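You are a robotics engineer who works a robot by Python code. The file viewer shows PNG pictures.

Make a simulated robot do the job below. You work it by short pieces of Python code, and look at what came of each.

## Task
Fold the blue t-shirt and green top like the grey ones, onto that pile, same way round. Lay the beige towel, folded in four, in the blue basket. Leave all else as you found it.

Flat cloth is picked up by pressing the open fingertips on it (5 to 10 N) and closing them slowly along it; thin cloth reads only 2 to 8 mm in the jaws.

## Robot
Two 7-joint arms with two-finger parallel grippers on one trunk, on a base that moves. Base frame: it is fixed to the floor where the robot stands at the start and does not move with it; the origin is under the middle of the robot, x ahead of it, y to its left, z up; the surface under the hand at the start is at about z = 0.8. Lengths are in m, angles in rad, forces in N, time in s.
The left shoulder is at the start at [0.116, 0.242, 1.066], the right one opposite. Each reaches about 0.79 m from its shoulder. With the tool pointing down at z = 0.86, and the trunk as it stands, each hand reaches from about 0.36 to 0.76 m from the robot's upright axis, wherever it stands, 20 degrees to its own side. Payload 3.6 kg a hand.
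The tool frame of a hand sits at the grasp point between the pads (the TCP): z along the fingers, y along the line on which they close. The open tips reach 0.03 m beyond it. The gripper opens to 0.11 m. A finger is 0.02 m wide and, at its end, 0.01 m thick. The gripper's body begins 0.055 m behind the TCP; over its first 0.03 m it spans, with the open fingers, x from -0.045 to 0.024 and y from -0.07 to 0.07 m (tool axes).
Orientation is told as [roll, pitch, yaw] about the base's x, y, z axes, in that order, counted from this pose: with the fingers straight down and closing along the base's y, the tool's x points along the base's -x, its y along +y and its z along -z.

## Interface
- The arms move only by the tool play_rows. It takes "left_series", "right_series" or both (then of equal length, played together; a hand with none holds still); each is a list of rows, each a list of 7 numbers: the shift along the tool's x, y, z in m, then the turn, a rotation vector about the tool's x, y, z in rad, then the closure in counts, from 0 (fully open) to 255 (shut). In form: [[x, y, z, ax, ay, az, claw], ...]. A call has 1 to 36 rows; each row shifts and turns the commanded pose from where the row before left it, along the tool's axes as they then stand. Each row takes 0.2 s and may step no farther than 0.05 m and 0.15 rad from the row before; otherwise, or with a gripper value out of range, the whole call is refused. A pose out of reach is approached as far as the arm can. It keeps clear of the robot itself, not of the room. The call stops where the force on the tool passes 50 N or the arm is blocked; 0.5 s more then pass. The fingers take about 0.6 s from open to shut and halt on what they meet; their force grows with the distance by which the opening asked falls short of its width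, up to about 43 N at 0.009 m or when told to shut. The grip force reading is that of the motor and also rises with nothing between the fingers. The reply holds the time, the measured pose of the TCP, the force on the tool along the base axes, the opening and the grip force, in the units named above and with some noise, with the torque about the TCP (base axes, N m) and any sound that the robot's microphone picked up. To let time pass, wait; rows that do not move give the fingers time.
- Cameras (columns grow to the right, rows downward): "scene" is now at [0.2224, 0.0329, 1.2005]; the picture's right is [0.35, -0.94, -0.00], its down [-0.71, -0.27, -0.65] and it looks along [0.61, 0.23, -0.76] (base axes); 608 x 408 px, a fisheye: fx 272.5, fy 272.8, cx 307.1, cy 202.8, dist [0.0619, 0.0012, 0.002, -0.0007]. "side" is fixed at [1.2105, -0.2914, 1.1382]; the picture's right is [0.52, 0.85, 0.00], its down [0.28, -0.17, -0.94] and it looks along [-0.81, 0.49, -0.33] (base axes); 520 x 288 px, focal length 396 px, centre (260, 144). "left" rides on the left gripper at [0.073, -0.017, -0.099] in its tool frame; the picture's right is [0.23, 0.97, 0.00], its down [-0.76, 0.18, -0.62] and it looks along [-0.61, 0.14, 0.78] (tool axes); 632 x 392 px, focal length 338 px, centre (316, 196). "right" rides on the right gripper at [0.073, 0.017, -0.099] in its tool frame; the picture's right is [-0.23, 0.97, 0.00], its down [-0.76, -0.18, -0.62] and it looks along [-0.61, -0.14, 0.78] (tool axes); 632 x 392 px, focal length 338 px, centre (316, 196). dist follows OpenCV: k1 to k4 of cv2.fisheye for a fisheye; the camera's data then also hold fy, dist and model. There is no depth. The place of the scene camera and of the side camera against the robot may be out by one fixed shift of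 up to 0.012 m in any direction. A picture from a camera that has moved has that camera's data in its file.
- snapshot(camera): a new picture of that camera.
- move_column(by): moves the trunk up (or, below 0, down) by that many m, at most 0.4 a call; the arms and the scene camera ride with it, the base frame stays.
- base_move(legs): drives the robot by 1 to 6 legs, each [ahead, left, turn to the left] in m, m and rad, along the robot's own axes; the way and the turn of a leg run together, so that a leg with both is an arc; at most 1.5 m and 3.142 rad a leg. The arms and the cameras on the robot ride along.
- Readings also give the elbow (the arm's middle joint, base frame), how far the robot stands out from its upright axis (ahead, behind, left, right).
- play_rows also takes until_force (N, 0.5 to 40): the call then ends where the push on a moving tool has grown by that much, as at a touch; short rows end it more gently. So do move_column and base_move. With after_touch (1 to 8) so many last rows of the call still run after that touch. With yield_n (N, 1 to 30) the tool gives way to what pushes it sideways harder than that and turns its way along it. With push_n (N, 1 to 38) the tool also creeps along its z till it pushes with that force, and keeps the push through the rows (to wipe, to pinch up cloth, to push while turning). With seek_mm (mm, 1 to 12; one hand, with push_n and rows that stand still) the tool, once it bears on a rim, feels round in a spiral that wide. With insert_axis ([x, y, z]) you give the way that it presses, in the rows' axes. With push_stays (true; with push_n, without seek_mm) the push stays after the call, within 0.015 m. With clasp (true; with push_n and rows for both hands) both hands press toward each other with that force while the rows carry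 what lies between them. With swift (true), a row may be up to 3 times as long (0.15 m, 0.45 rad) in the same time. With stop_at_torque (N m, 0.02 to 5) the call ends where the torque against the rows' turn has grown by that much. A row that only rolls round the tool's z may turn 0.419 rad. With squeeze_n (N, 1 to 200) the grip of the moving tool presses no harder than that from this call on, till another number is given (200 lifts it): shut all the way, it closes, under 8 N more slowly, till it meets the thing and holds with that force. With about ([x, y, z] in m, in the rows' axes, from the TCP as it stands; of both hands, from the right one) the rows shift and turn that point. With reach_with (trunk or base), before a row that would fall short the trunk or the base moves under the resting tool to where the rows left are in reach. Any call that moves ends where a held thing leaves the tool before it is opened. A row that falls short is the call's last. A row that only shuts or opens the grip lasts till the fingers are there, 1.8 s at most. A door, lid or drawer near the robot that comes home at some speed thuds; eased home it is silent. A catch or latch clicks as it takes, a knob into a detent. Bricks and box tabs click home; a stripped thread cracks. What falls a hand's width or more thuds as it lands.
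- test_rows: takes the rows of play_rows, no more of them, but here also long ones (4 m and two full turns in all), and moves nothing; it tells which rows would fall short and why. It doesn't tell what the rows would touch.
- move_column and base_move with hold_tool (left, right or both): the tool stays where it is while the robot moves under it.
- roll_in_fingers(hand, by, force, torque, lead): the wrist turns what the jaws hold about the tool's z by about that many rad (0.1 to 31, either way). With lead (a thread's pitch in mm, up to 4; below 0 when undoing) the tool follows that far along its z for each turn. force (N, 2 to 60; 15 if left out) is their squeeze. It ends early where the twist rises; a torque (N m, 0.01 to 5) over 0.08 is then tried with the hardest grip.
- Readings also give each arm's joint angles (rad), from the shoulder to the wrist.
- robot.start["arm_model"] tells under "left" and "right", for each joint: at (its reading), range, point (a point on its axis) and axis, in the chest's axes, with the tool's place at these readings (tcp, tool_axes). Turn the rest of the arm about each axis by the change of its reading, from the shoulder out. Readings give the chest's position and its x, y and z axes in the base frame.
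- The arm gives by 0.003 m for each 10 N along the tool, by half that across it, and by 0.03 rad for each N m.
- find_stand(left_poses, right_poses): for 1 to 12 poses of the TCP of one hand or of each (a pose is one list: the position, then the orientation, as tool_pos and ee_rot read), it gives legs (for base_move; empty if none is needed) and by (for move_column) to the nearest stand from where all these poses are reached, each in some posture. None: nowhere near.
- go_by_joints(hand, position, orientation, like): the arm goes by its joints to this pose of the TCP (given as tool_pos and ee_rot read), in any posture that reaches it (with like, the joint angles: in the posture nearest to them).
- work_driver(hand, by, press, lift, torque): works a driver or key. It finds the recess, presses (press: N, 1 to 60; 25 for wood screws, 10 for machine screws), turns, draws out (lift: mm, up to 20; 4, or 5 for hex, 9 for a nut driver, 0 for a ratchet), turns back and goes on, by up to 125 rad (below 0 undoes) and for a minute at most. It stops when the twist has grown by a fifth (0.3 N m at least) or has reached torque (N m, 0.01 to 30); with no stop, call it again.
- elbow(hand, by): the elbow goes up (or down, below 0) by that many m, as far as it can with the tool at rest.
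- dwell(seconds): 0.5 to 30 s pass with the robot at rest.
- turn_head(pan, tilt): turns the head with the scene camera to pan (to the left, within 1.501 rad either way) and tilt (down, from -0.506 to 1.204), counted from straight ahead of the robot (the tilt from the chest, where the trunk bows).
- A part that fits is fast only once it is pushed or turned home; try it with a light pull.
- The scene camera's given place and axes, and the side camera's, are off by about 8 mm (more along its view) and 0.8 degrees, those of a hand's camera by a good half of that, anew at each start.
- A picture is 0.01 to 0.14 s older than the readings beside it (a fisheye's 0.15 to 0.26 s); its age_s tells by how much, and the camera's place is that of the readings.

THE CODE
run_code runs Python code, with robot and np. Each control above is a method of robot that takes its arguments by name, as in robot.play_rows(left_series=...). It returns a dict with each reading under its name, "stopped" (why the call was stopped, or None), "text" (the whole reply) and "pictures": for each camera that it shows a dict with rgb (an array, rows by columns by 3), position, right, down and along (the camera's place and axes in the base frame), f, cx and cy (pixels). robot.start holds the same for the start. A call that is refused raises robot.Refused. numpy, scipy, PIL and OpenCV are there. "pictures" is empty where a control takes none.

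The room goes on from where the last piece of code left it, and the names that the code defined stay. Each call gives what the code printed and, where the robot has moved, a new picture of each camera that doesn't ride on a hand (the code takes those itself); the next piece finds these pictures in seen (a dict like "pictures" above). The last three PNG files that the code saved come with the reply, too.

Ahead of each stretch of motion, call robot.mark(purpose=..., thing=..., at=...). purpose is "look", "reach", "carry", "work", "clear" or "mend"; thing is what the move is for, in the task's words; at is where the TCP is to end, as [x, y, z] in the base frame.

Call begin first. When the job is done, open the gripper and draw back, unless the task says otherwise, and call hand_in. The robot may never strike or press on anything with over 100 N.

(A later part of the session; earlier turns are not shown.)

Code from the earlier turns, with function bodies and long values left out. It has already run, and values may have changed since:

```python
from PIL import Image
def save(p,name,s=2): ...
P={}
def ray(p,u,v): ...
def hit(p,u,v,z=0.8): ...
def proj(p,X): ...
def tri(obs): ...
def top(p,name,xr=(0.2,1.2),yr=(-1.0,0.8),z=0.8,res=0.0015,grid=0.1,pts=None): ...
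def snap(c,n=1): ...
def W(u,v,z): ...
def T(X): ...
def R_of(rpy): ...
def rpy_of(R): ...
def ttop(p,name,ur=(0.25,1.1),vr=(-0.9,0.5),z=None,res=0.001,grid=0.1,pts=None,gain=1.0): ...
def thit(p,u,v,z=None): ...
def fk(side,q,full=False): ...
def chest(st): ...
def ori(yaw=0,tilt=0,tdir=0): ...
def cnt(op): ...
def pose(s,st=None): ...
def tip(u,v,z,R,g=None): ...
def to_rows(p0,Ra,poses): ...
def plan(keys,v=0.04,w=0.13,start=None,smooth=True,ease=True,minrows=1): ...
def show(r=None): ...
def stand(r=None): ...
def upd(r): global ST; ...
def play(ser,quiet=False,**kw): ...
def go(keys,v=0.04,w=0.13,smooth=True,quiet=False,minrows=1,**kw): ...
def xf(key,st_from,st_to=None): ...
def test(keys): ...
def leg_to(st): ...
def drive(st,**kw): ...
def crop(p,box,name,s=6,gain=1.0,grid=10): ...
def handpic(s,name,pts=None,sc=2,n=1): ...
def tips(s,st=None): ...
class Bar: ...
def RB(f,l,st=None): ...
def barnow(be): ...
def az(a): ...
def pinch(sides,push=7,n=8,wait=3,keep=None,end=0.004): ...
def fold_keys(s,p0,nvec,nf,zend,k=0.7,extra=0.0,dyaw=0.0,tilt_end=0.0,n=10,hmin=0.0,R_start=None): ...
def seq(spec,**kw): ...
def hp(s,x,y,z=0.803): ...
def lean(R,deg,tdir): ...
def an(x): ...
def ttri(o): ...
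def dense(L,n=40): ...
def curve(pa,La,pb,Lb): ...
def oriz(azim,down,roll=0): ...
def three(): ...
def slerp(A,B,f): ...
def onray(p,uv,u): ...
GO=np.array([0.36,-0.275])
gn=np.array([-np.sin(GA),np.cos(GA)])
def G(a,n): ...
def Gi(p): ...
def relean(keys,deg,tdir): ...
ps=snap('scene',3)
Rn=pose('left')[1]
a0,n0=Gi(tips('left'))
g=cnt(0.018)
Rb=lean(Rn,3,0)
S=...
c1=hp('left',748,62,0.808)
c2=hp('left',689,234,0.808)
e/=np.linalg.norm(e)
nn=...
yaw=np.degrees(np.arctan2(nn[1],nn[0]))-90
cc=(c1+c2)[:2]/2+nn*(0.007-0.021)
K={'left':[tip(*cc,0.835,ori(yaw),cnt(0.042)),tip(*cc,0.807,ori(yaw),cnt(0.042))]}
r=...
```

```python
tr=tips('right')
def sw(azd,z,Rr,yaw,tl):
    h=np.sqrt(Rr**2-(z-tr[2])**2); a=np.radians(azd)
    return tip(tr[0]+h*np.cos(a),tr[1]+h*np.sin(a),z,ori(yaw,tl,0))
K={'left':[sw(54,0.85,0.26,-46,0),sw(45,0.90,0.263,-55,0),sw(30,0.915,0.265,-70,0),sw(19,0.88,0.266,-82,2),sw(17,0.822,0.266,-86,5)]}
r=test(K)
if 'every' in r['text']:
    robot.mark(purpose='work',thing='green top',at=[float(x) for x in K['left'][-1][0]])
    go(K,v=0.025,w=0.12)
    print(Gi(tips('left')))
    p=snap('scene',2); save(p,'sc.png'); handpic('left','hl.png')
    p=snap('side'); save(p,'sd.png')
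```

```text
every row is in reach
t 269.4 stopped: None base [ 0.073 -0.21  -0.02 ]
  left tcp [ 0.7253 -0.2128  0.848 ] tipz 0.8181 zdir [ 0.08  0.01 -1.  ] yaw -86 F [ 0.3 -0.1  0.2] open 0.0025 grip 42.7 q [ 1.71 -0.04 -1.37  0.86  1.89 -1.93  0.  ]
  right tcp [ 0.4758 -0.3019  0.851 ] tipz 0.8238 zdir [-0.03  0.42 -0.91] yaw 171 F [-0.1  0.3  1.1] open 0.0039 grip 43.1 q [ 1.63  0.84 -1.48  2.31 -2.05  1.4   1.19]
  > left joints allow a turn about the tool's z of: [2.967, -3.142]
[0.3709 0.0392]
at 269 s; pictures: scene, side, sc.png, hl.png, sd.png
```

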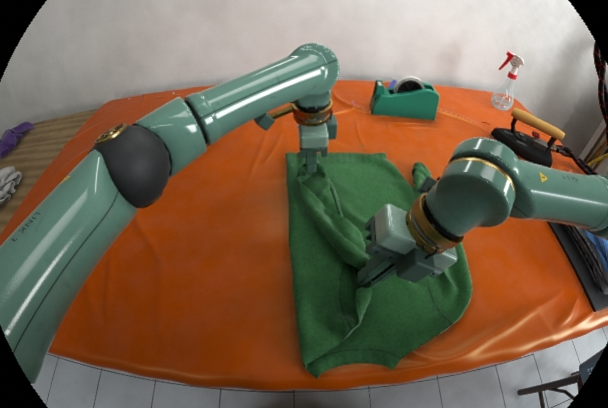

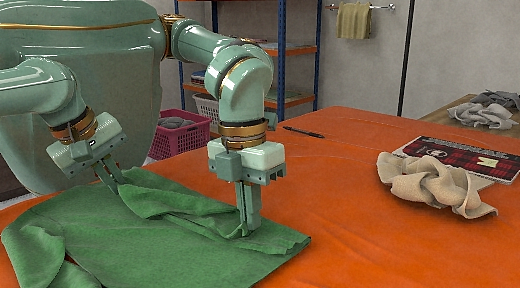

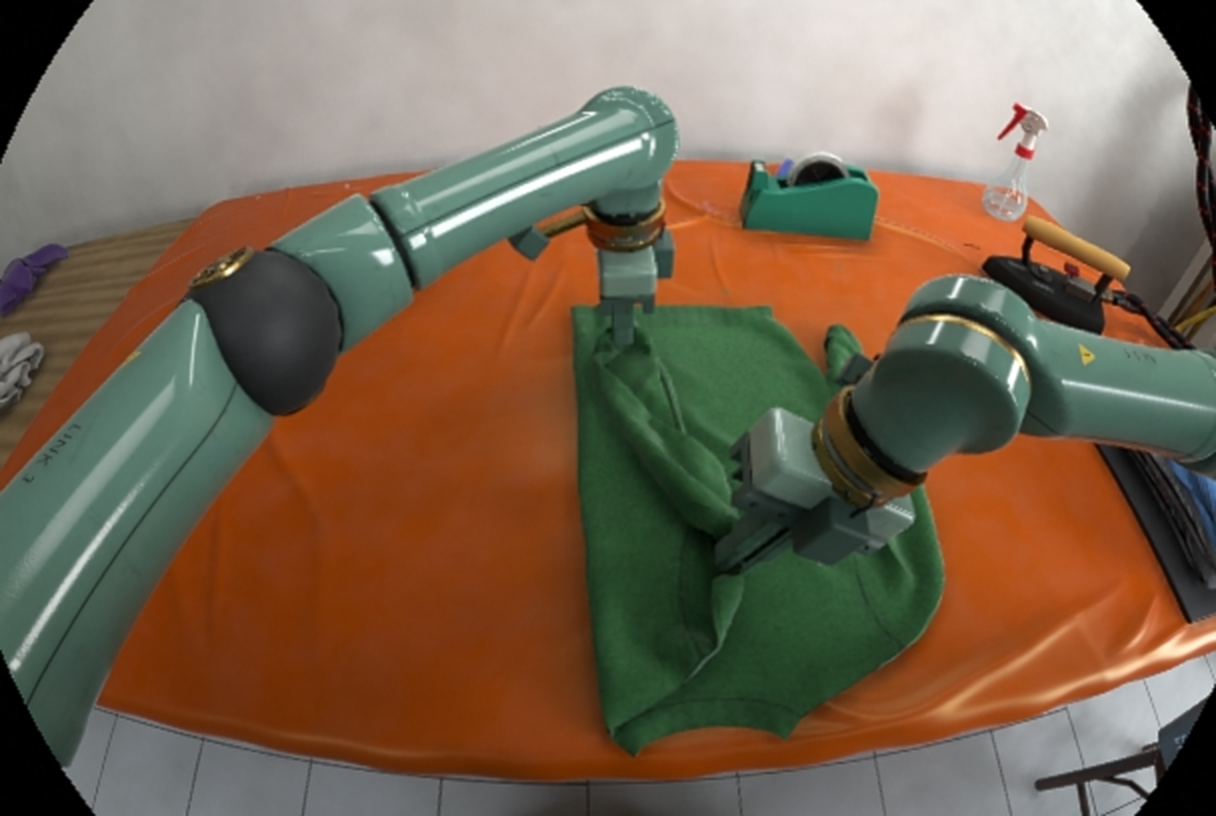

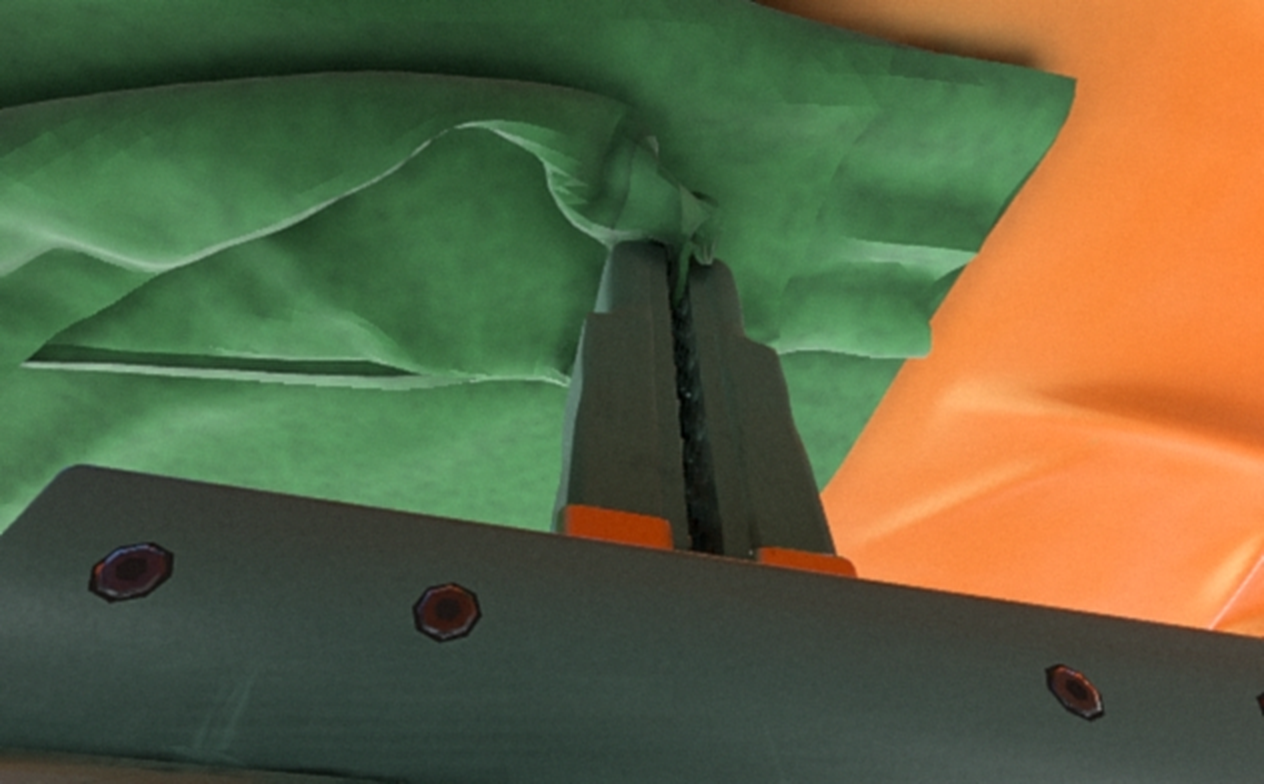

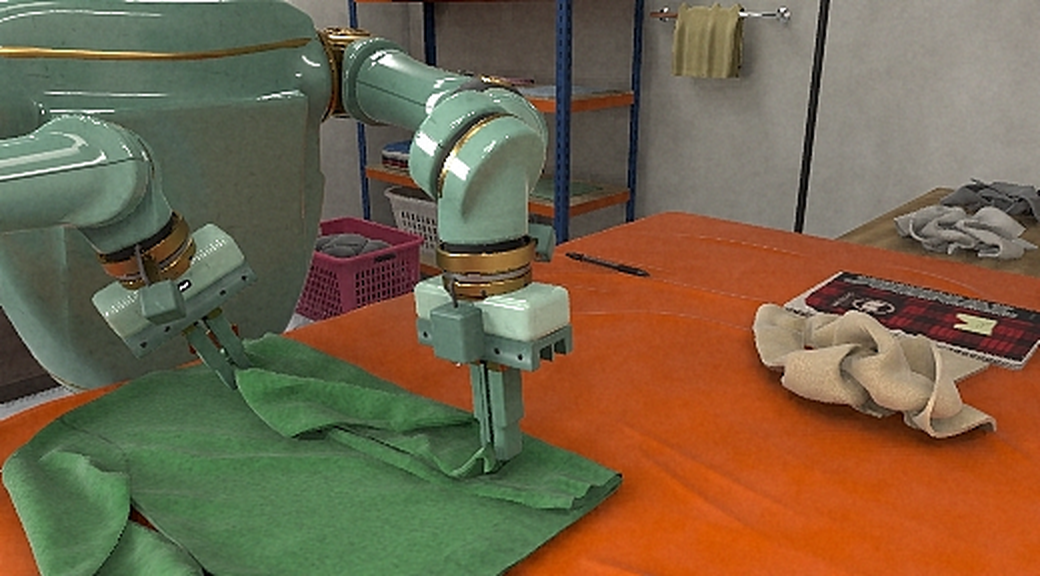

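```python
Rl=pose('left')[1]; Rr=pose('right')[1]
al,nl=Gi(tips('left')); ar,nr=Gi(tips('right')); g=cnt(0.018)
Rl1=lean(Rl,4,0); Rl2=lean(Rl,8,0); Rl3=lean(Rl,12,0)
Rr1=lean(Rr,-5,94); Rr2=lean(Rr,-10,94)
S={'left':[tip(*G(al+0.010,nl),0.817,Rl1,255),tip(*G(al+0.012,nl),0.816,Rl1,g),tip(*G(al+0.014,nl),0.816,Rl1,g),tip(*G(al+0.028,nl),0.816,Rl2,g),tip(*G(al+0.042,nl),0.817,Rl3,g),tip(*G(al+0.044,nl),0.84,Rl3,g)],
   'right':[tip(*G(ar,nr+0.004),0.816,Rr1,255),tip(*G(ar,nr+0.002),0.815,Rr1,g),tip(*G(ar,nr),0.815,Rr1,g),tip(*G(ar,nr-0.016),0.815,Rr2,g),tip(*G(ar,nr-0.034),0.817,Rr2,g),tip(*G(ar,nr-0.04),0.84,Rr2,g)]}
K={'left':[tip(0.74,-0.2,0.895,ori(-80,10,0),g),tip(0.62,-0.16,0.935,ori(-60,0,0),cnt(0.04))],
   'right':[tip(0.50,-0.35,0.895,ori(-185,10,94),g),tip(0.56,-0.41,0.935,ori(-178,5,0),cnt(0.04))]}
r=test({s:S[s]+K[s] for s in S})
if 'every' in r['text']:
    robot.mark(purpose='clear',thing='green top',at=[float(x) for x in K['left'][-1][0]])
    seq(S,quiet=True); go(K,v=0.04,w=0.14)
    p=snap('scene',2); save(p,'sc.png'); ttop(p,'tt.png',ur=(0.3,0.9),vr=(-0.6,0.1),res=0.0007,z=0.804)
    p=snap('side'); save(p,'sd.png')
```

```text
every row is in reach
t 274.3 stopped: None base [ 0.073 -0.21  -0.02 ]
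  left tcp [ 0.6198 -0.1592  0.9644] tipz 0.9344 zdir [ 0. -0. -1.] yaw -60 F [ 0.2 -0.3  0.2] open 0.0403 grip 0.1 q [ 1.99  0.32 -1.48  1.54  2.43 -2.12  0.92]
  right tcp [ 0.5575 -0.4095  0.9643] tipz 0.9344 zdir [ 0.08 -0.   -1.  ] yaw -178 F [ 0.4 -0.2  0.7] open 0.04 grip 0.1 q [ 2.15  0.85 -1.63  2.06 -2.03  1.96  0.53]
  > left joints allow a turn about the tool's z of: [4.363, -2.793]
  > right joints allow a turn about the tool's z of: [2.967, -3.491]
at 274 s; pictures: scene, side, sc.png, tt.png, sd.png
```

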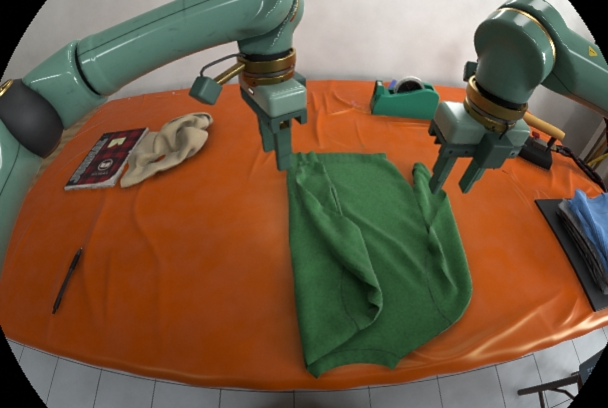

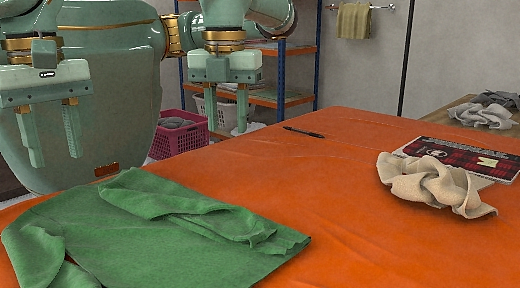

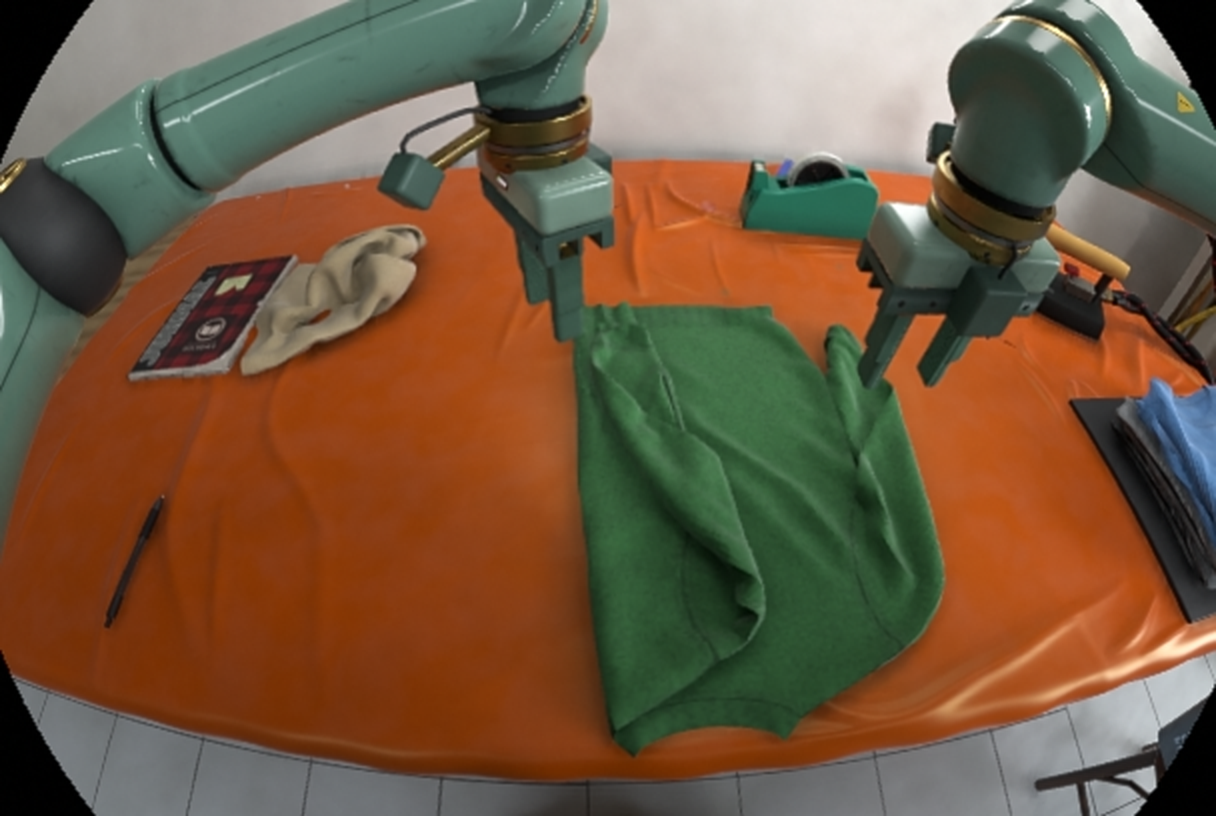

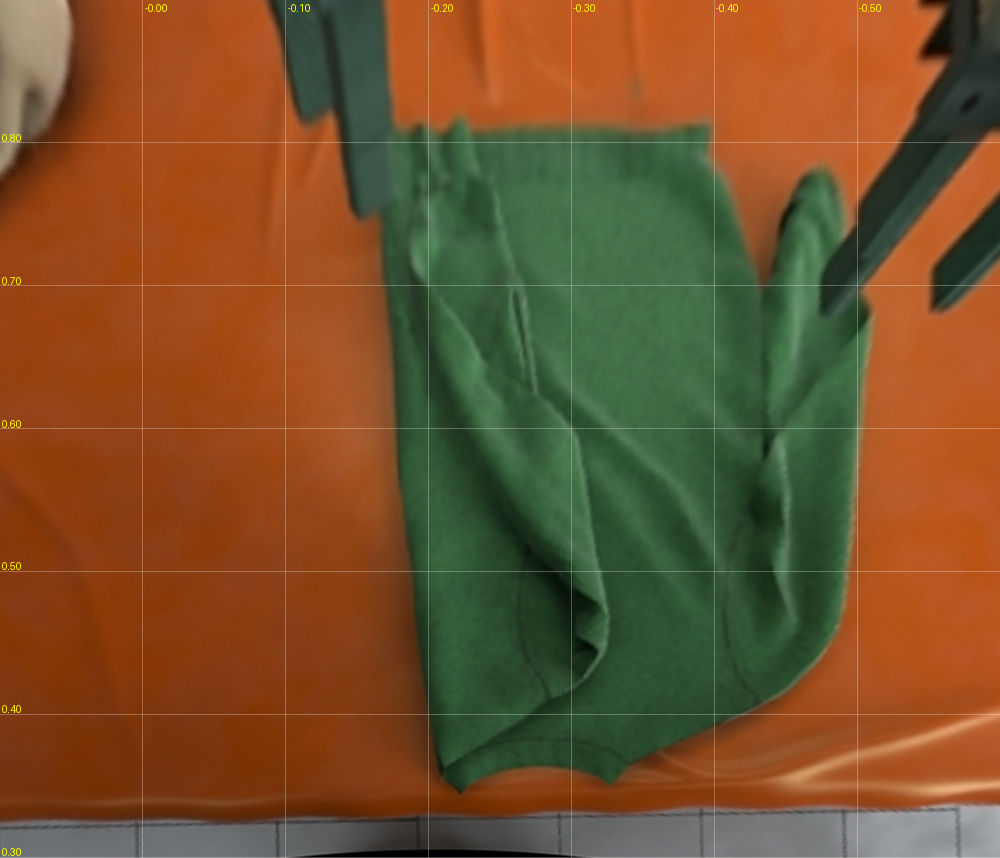

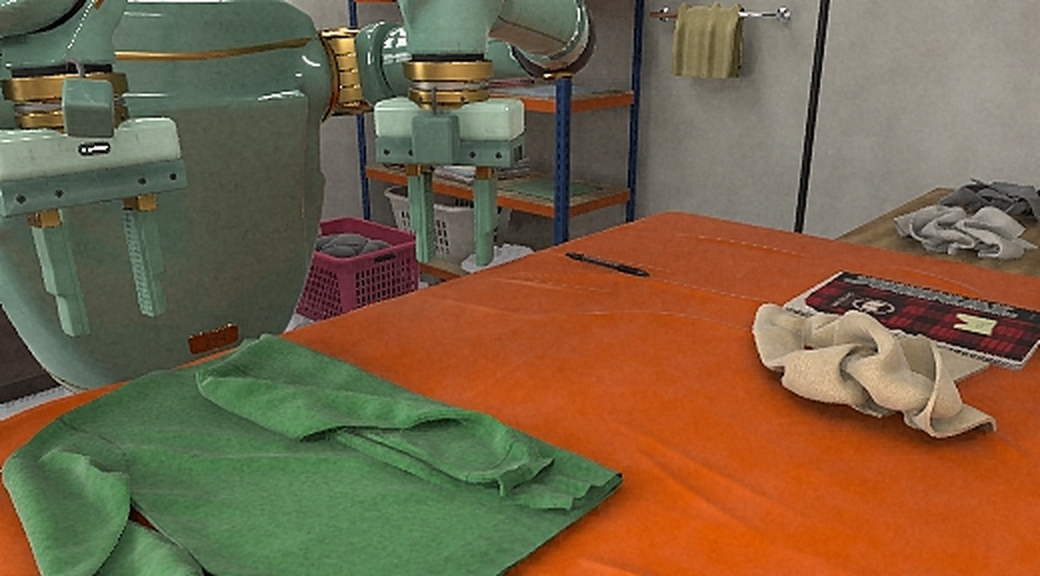

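```python
S3=np.array([0.085,-0.335,0.0])
for yl in (-15,-195):
    KL=[tip(0.50,-0.37,0.92,ori((yl-60)/2)),tip(0.47,-0.47,0.865,ori(yl)),tip(0.47,-0.47,0.80,ori(yl)),tip(0.468,-0.38,0.87,ori(yl+12,12,-86)),tip(0.46,-0.305,0.825,ori(yl+25,25,-86))]
    KR=[tip(0.72,-0.46,0.91,ori(-177,10,0)),tip(0.78,-0.382,0.865,ori(-176,16,4)),tip(0.785,-0.382,0.80,ori(-176,16,4)),tip(0.782,-0.335,0.84,ori(-176,20,4)),tip(0.78,-0.27,0.815,ori(-176,26,4))]
    r=test({'left':[xf(q,S3) for q in KL],'right':[xf(q,S3) for q in KR]})
```

```text
every row is in reach
every row is in reach
at 274 s; pictures: scene, side
```

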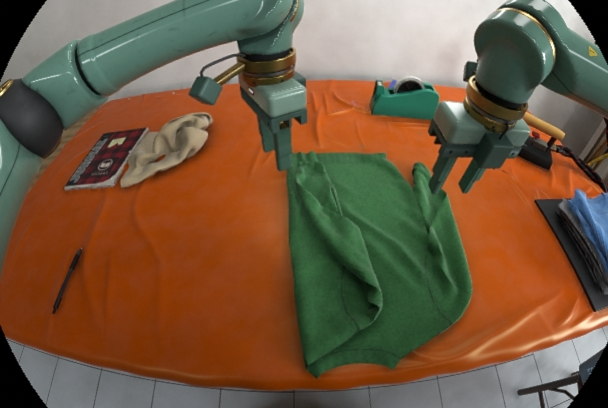

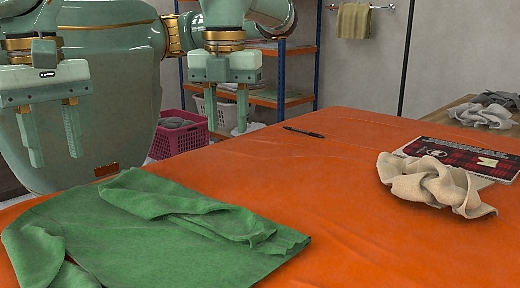

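```python
robot.mark(purpose='reach',thing='green top',at=[float(x) for x in W(0.78,-0.382,0.89)])
r=drive(S3)
ps=snap('scene',2); ttop(ps,'tt.png',ur=(0.3,0.9),vr=(-0.6,0.1),res=0.0007,z=0.804)
K={'left':[tip(0.51,-0.37,0.92,ori(-38),cnt(0.044)),tip(0.468,-0.47,0.868,ori(-15),cnt(0.044))],
   'right':[tip(0.71,-0.48,0.915,ori(-177,10,0),cnt(0.04)),tip(0.775,-0.383,0.858,ori(-176,16,4),cnt(0.04))]}
r=test(K)
if 'every' in r['text']: go(K,v=0.04,w=0.14)
handpic('left','hl.png',[(0.468,-0.47,0.806),(0.408,-0.432,0.803)])
handpic('right','hr.png',[(0.78,-0.383,0.802),(0.797,-0.397,0.802)])
```

```text
t 275.9 stopped: None base [ 0.086 -0.33  -0.134]
  left tcp [ 0.632  -0.2848  0.9642] tipz 0.9342 zdir [ 0.  0. -1.] yaw -60 F [ 0.1 -0.   0.2] open 0.0403 grip 0.1 q [ 1.99  0.32 -1.48  1.54  2.43 -2.12  0.92]
  right tcp [ 0.5696 -0.5354  0.9644] tipz 0.9345 zdir [ 0.08 -0.   -1.  ] yaw -178 F [ 0.  -0.2  0.4] open 0.04 grip 0.0 q [ 2.15  0.85 -1.63  2.06 -2.03  1.96  0.53]
every row is in reach
t 278.1 stopped: None base [ 0.086 -0.33  -0.077]
  left tcp [ 0.4681 -0.4699  0.8981] tipz 0.8681 zdir [-0.  0. -1.] yaw -15 F [ 0.1 -0.1  0.2] open 0.0433 grip 0.1 q [ 2.12 -0.21 -1.72  1.61  2.32 -1.64  2.  ]
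  right tcp [ 0.7665 -0.3831  0.887 ] tipz 0.8581 zdir [ 0.27  0.02 -0.96] yaw -176 F [ 0.2  0.9 -0.4] open 0.04 grip 0.1 q [ 1.9   0.16 -1.66  1.1  -2.18  1.62  0.41]
  > left joints allow a turn about the tool's z of: [5.76, -1.571]
  > right joints allow a turn about the tool's z of: [2.793, -3.491]
at 278 s; pictures: scene, side, tt.png, hl.png, hr.png
```

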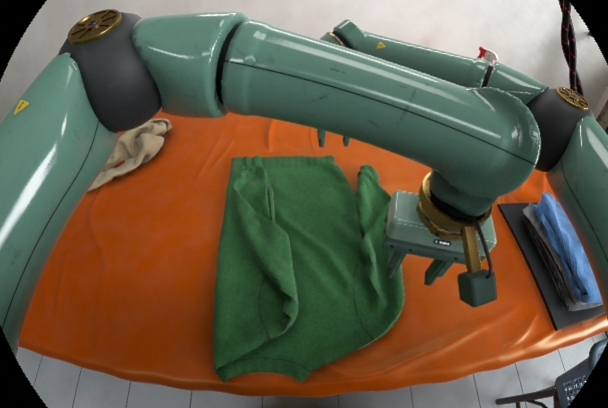

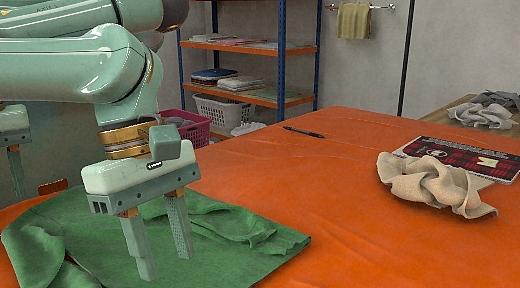

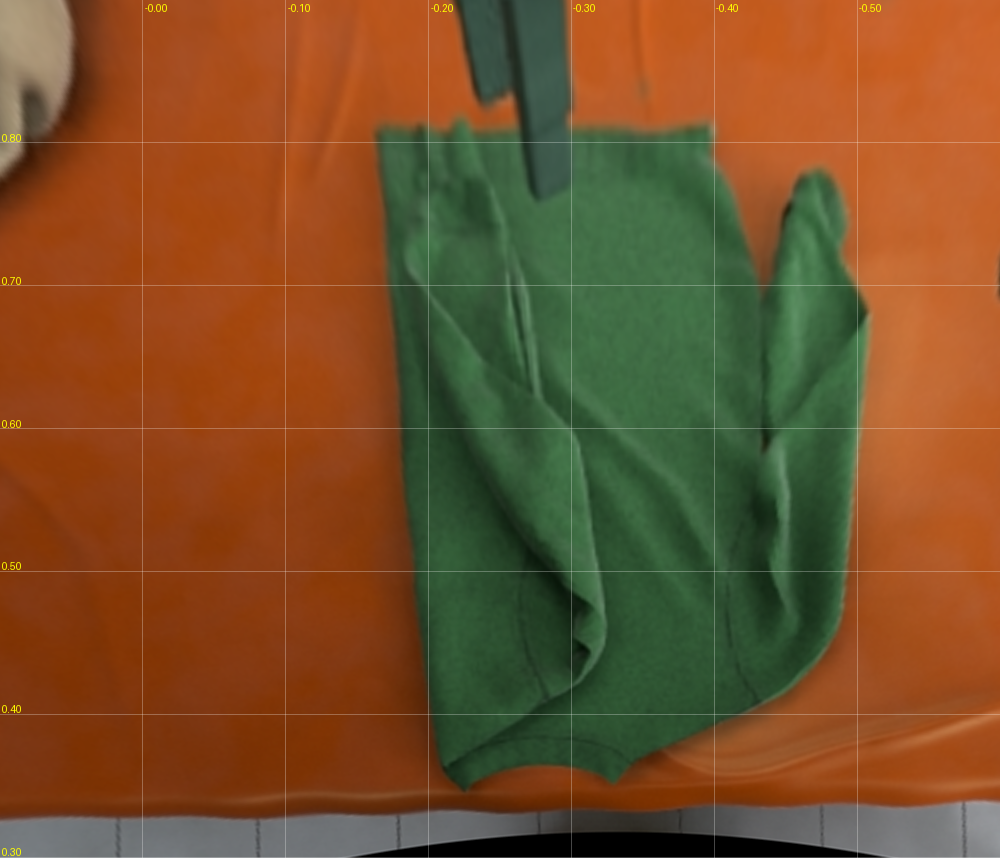

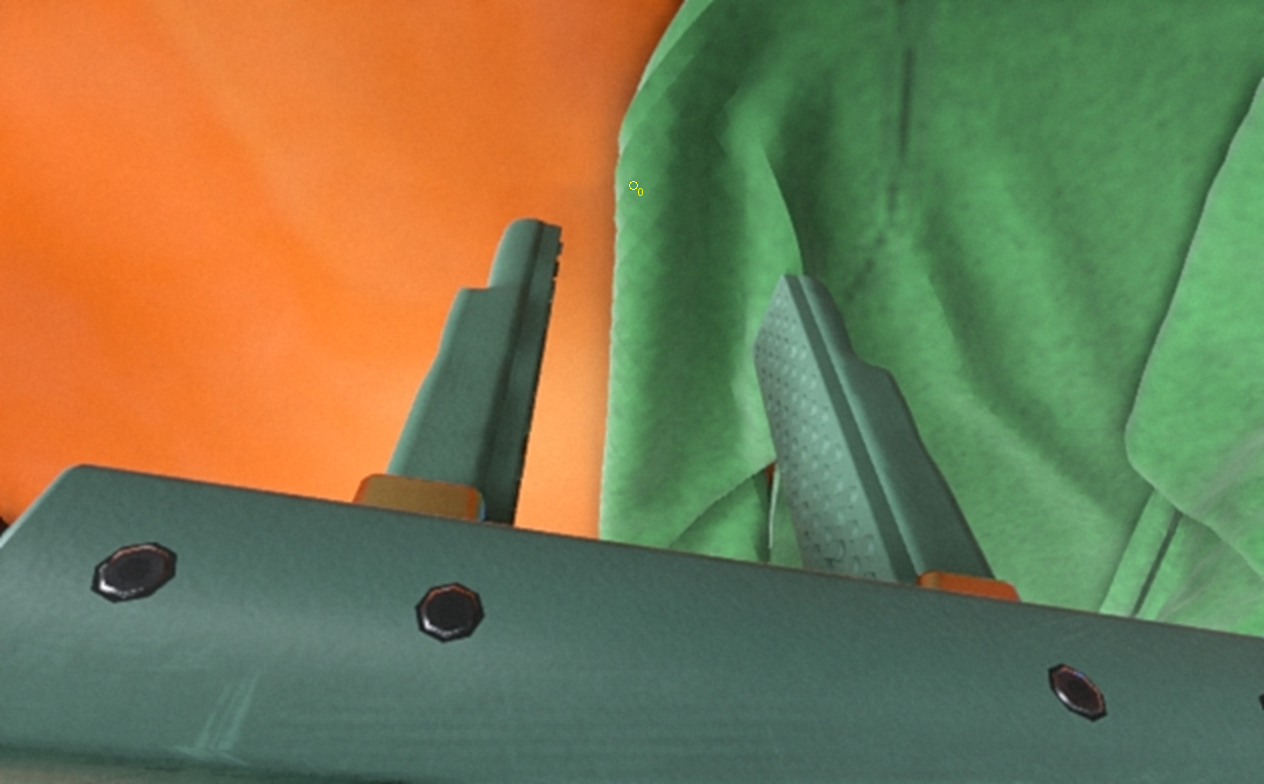

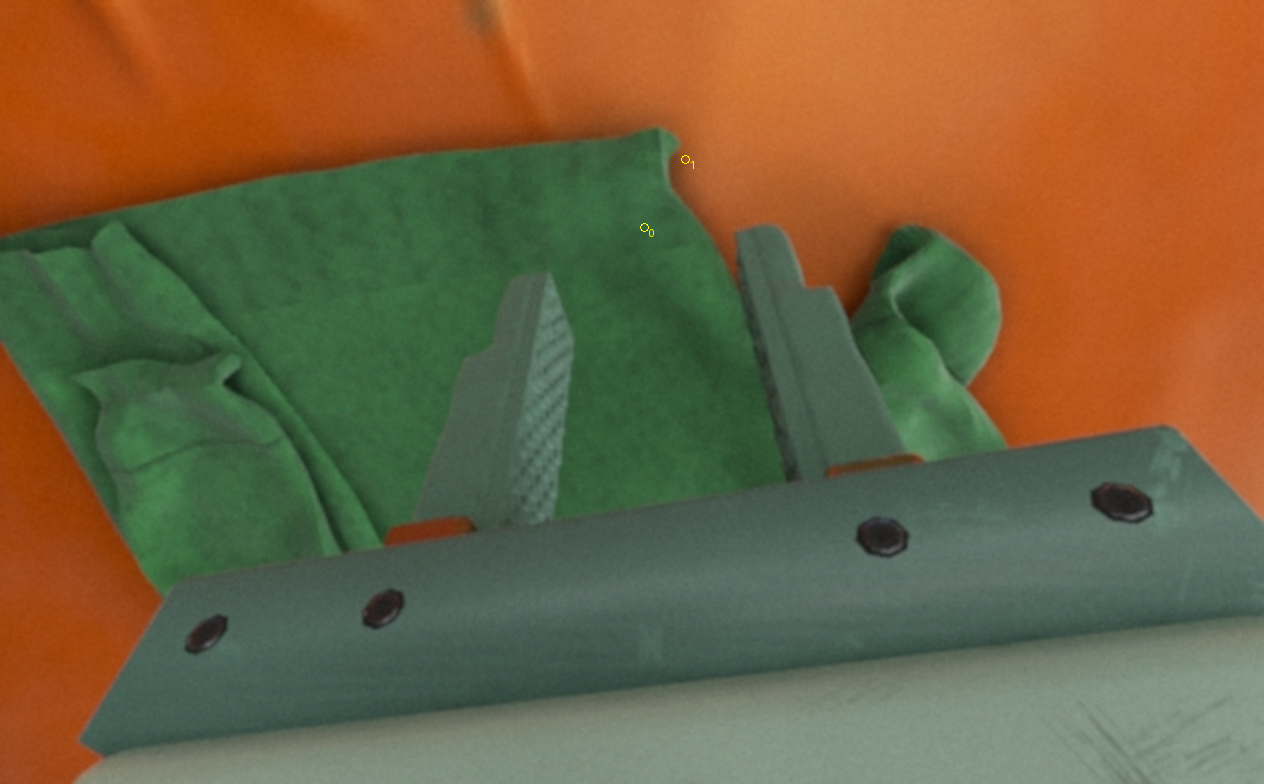

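```python
for nm,(x,y) in dict(corner=(675,138),c2=(660,128),s1=(670,185),s2=(710,240),s3=(735,285),hem=(400,157),lcrease=(3,350)).items():
    q=hp('right',x,y,0.803); print(nm,q.round(3),Gi(q).round(3))
for nm,(x,y) in dict(e0=(683,3),e1=(645,70),e2=(620,135),e3=(615,220),e4=(609,380),seam=(905,60),seam2=(890,220)).items():
    q=hp('left',x,y,0.808); print(nm,q.round(3),Gi(q).round(3))
```

```text
corner [ 0.803 -0.395  0.803] [ 0.434 -0.148]
c2 [ 0.806 -0.391  0.803] [ 0.438 -0.144]
s1 [ 0.791 -0.392  0.803] [ 0.422 -0.144]
s2 [ 0.774 -0.402  0.803] [ 0.405 -0.152]
s3 [ 0.759 -0.407  0.803] [ 0.39  -0.157]
hem [ 0.809 -0.317  0.803] [ 0.446 -0.07 ]
lcrease [ 0.771 -0.166  0.803] [0.417 0.083]
e0 [ 0.422 -0.456  0.808] [ 0.05  -0.185]
e1 [ 0.437 -0.466  0.808] [ 0.065 -0.195]
e2 [ 0.453 -0.473  0.808] [ 0.08  -0.203]
e3 [ 0.478 -0.476  0.808] [ 0.105 -0.208]
e4 [ 0.537 -0.481  0.808] [ 0.164 -0.216]
seam [ 0.436 -0.399  0.808] [ 0.069 -0.128]
seam2 [ 0.48  -0.394  0.808] [ 0.113 -0.126]
at 278 s; pictures: none, as the robot has not moved
```

```python
gl=cnt(0.044); gr=cnt(0.040)
Rl=ori(-13); Rr=ori(-180,15,0)
K={'left':[tip(0.465,-0.460,0.835,Rl,gl),tip(0.465,-0.460,0.808,Rl,gl)],
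   'right':[tip(0.780,-0.386,0.83,Rr,gr),tip(0.781,-0.386,0.807,Rr,gr)]}
r=test(K)
if 'every' in r['text']:
    go(K,v=0.025,w=0.1,quiet=True)
    a=snap('left'); b=snap('right')
    r=pinch(['left','right'],keep={'left':1,'right':-1},wait=4)
    c_=snap('left'); d_=snap('right')
    Image.fromarray(np.vstack([np.hstack([a['rgb'],b['rgb']]),np.hstack([c_['rgb'],d_['rgb']])])).save('hh.png')
    print(Gi(tips('left')),Gi(tips('right')))
```

```text
every row is in reach
t 282.0 stopped: None base [ 0.086 -0.33  -0.134]
  left tcp [ 0.4683 -0.4416  0.8287] tipz 0.7987 zdir [ 0.   -0.01 -1.  ] yaw -13 F [ 0.3 -3.6  8.6] open 0.0036 grip 43.1 q [ 1.98 -0.14 -1.83  1.72  2.1  -1.51  2.05]
  right tcp [ 0.7767 -0.3693  0.8267] tipz 0.7978 zdir [ 0.27  0.01 -0.96] yaw -180 F [-0.2 -2.2  6.3] open 0.0029 grip 42.5 q [ 1.79  0.07 -1.67  0.94 -2.21  1.52  0.46]
  > left joints allow a turn about the tool's z of: [5.585, -1.396]
  > right joints allow a turn about the tool's z of: [2.793, -3.491]
[ 0.0977 -0.1734] [ 0.418  -0.1206]
at 282 s; pictures: scene, side, hh.png
```

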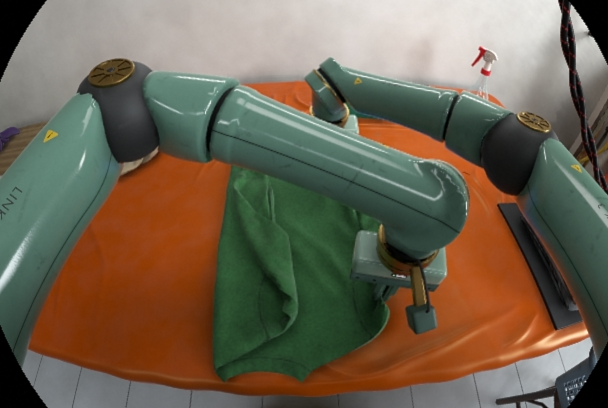

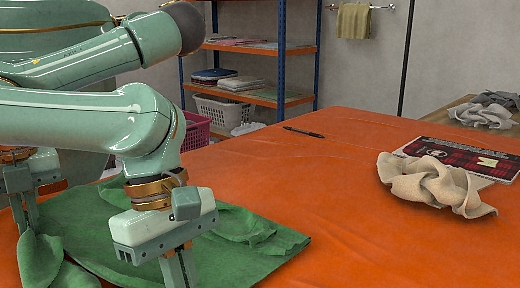

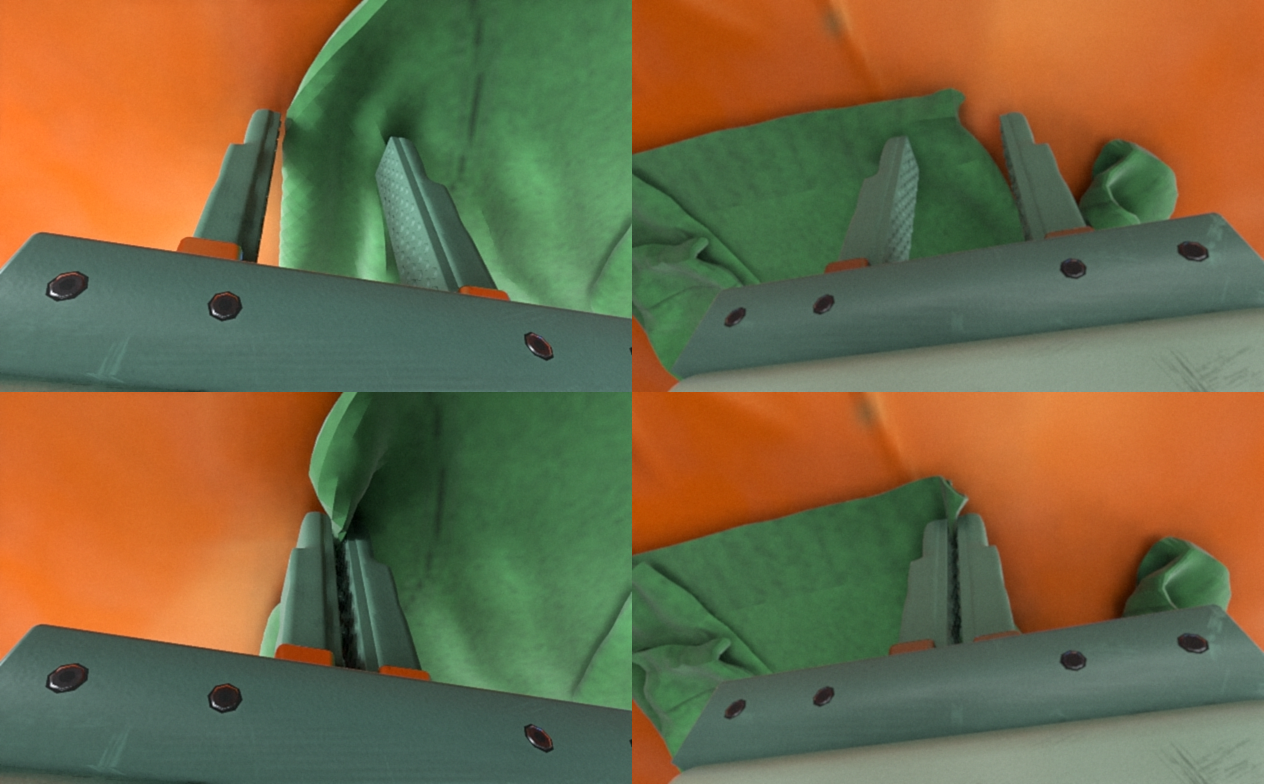

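```python
KR=relean(fold_keys('right',tips('right'),-gn,-(GO@gn)+0.087,0.818,k=0.85,tilt_end=5),9,0)
KL=fold_keys('left',tips('left'),-gn,-(GO@gn)+0.098,0.832,k=0.8,dyaw=22,tilt_end=25)
K={'left':KL,'right':KR}
r=test(K)
if 'every' in r['text']:
    robot.mark(purpose='work',thing='green top',at=[float(x) for x in KL[-1][0]])
    go(K,v=0.02,w=0.09)
    print(Gi(tips('left')),Gi(tips('right')))
    ps=snap('scene',2); save(ps,'sc.png'); ttop(ps,'tt.png',ur=(0.3,0.9),vr=(-0.7,0.0),res=0.0007,z=0.804)
    handpic('right','hr.png')
```

```text
every row is in reach
t 285.6 stopped: None base [ 0.086 -0.33  -0.077]
  left tcp [ 0.4586 -0.2779  0.8562] tipz 0.8291 zdir [ 0.03 -0.43 -0.9 ] yaw 10 F [0.1 0.3 0.5] open 0.0036 grip 43.0 q [ 1.88  0.72 -1.75  2.42  1.69 -1.2   2.24]
  right tcp [ 0.7679 -0.2972  0.8416] tipz 0.8144 zdir [ 0.42 -0.08 -0.91] yaw 180 F [-0.1  0.9  0.1] open 0.0029 grip 42.8 q [ 1.83 -0.12 -1.75  0.9  -2.34  1.52  0.65]
  > left joints allow a turn about the tool's z of: [5.236, -0.698]
  > right joints allow a turn about the tool's z of: [2.443, -3.665]
[ 0.0984 -0.0219] [ 0.4181 -0.0509]
at 286 s; pictures: scene, side, sc.png, tt.png, hr.png
```

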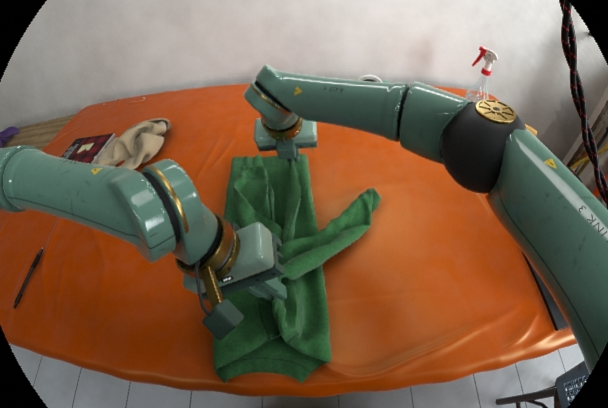

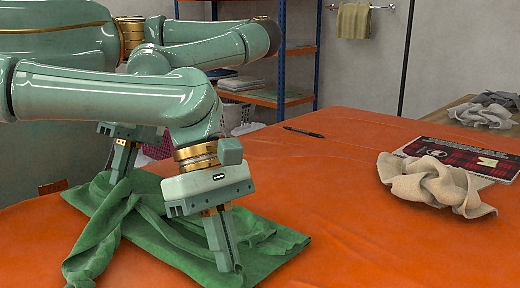

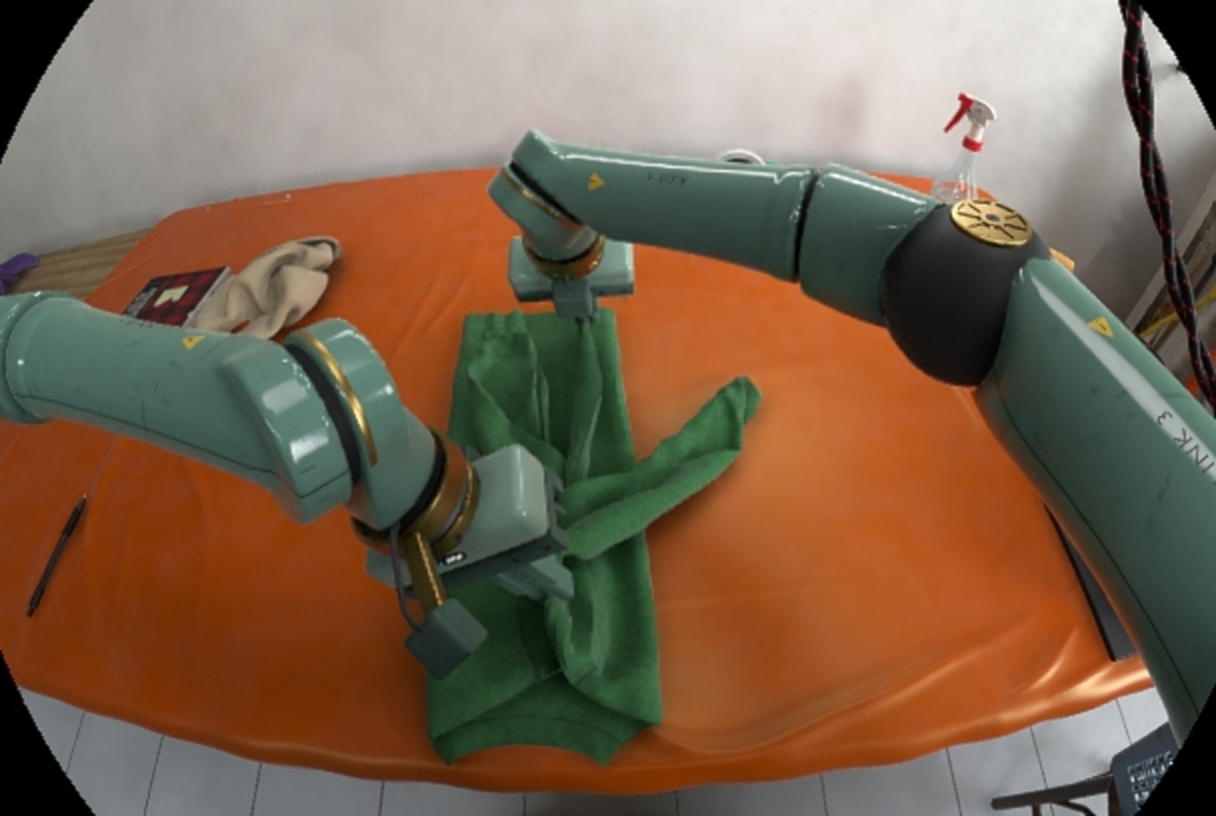

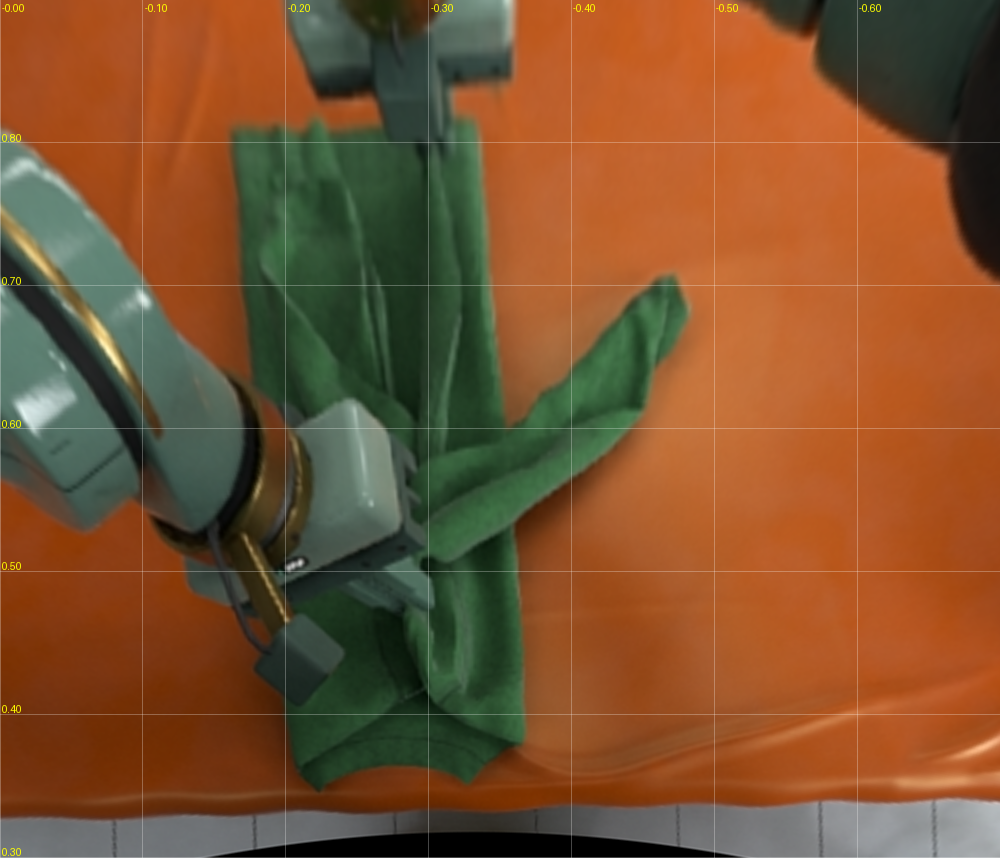

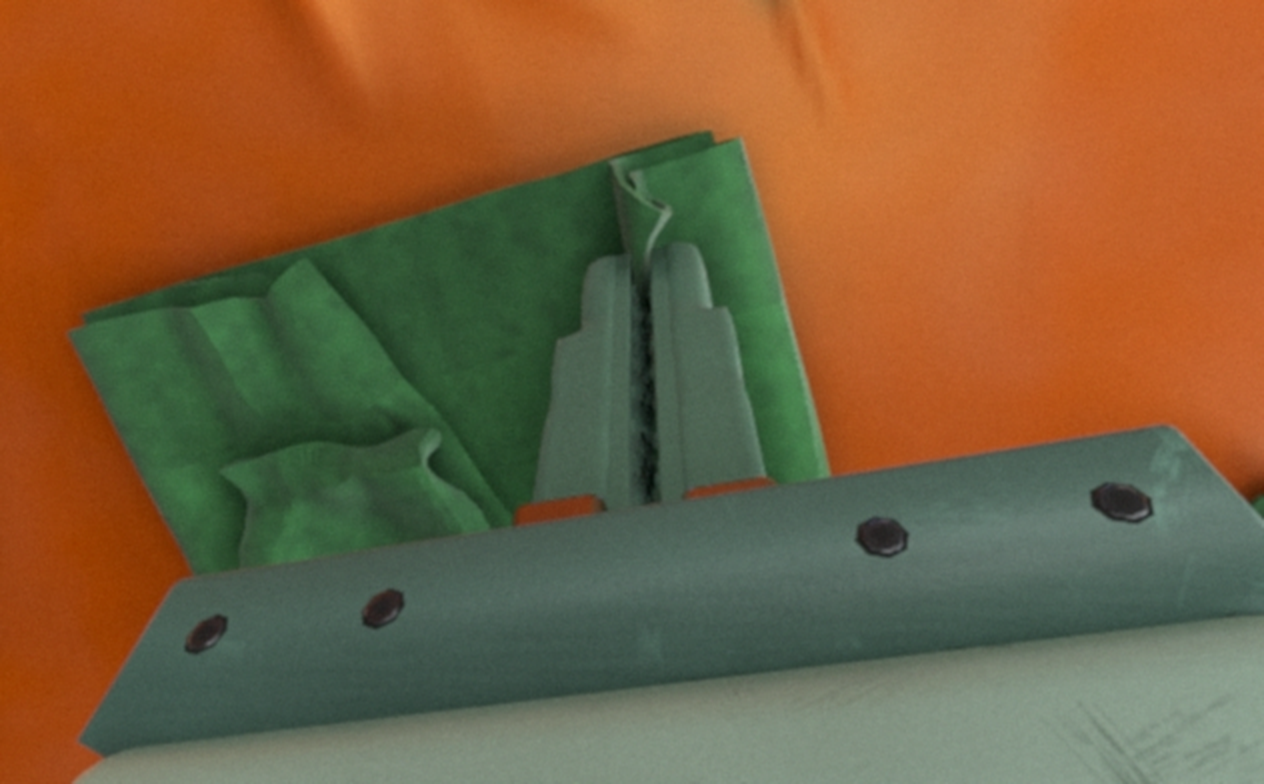

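```python
robot.mark(purpose='clear',thing='green top',at=[float(x) for x in W(0.77,-0.26,0.87)])
Rn=pose('right')[1]; a0,n0=Gi(tips('right')); g=cnt(0.018)
Rb=lean(Rn,3,0)
S=[tip(*G(a0,n0+0.003),0.811,Rn,255),tip(*G(a0,n0+0.006),0.811,Rn,g),tip(*G(a0,n0+0.008),0.811,Rn,g),tip(*G(a0,n0+0.026),0.811,Rb,g),tip(*G(a0,n0+0.044),0.812,Rb,g),tip(*G(a0,n0+0.049),0.832,Rb,g)]
K={'right':[tip(*G(a0-0.008,n0+0.025),0.878,Rb,g),tip(0.72,-0.40,0.892,ori(-155,9,0),cnt(0.04)),tip(0.682,-0.462,0.862,ori(-140,0,0),cnt(0.044))]}
r=test({'right':S+K['right']})
if 'every' in r['text']:
    seq({'right':S},quiet=True)
    robot.mark(purpose='reach',thing='green top',at=[float(x) for x in W(0.682,-0.462,0.89)])
    go(K,v=0.04,w=0.14)
    p=snap('scene',2); save(p,'sc.png'); handpic('right','hr.png',[(0.705,-0.468,0.804),(0.68,-0.482,0.804)])
    p=snap('side'); save(p,'sd.png')
```

```text
every row is in reach
t 290.2 stopped: None base [ 0.086 -0.33  -0.077]
  left tcp [ 0.4588 -0.2779  0.8561] tipz 0.8290 zdir [ 0.03 -0.43 -0.9 ] yaw 10 F [0.1 0.5 0.1] open 0.0036 grip 43.1 q [ 1.88  0.72 -1.75  2.42  1.69 -1.2   2.24]
  right tcp [ 0.6805 -0.4614  0.8924] tipz 0.8624 zdir [ 0. -0. -1.] yaw -140 F [-0.2  0.1  0.7] open 0.043 grip 0.1 q [ 2.02  0.44 -1.78  1.46 -1.95  1.76 -0.24]
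  > right joints allow a turn about the tool's z of: [3.665, -2.793]
at 291 s; pictures: scene, side, sc.png, hr.png, sd.png
```

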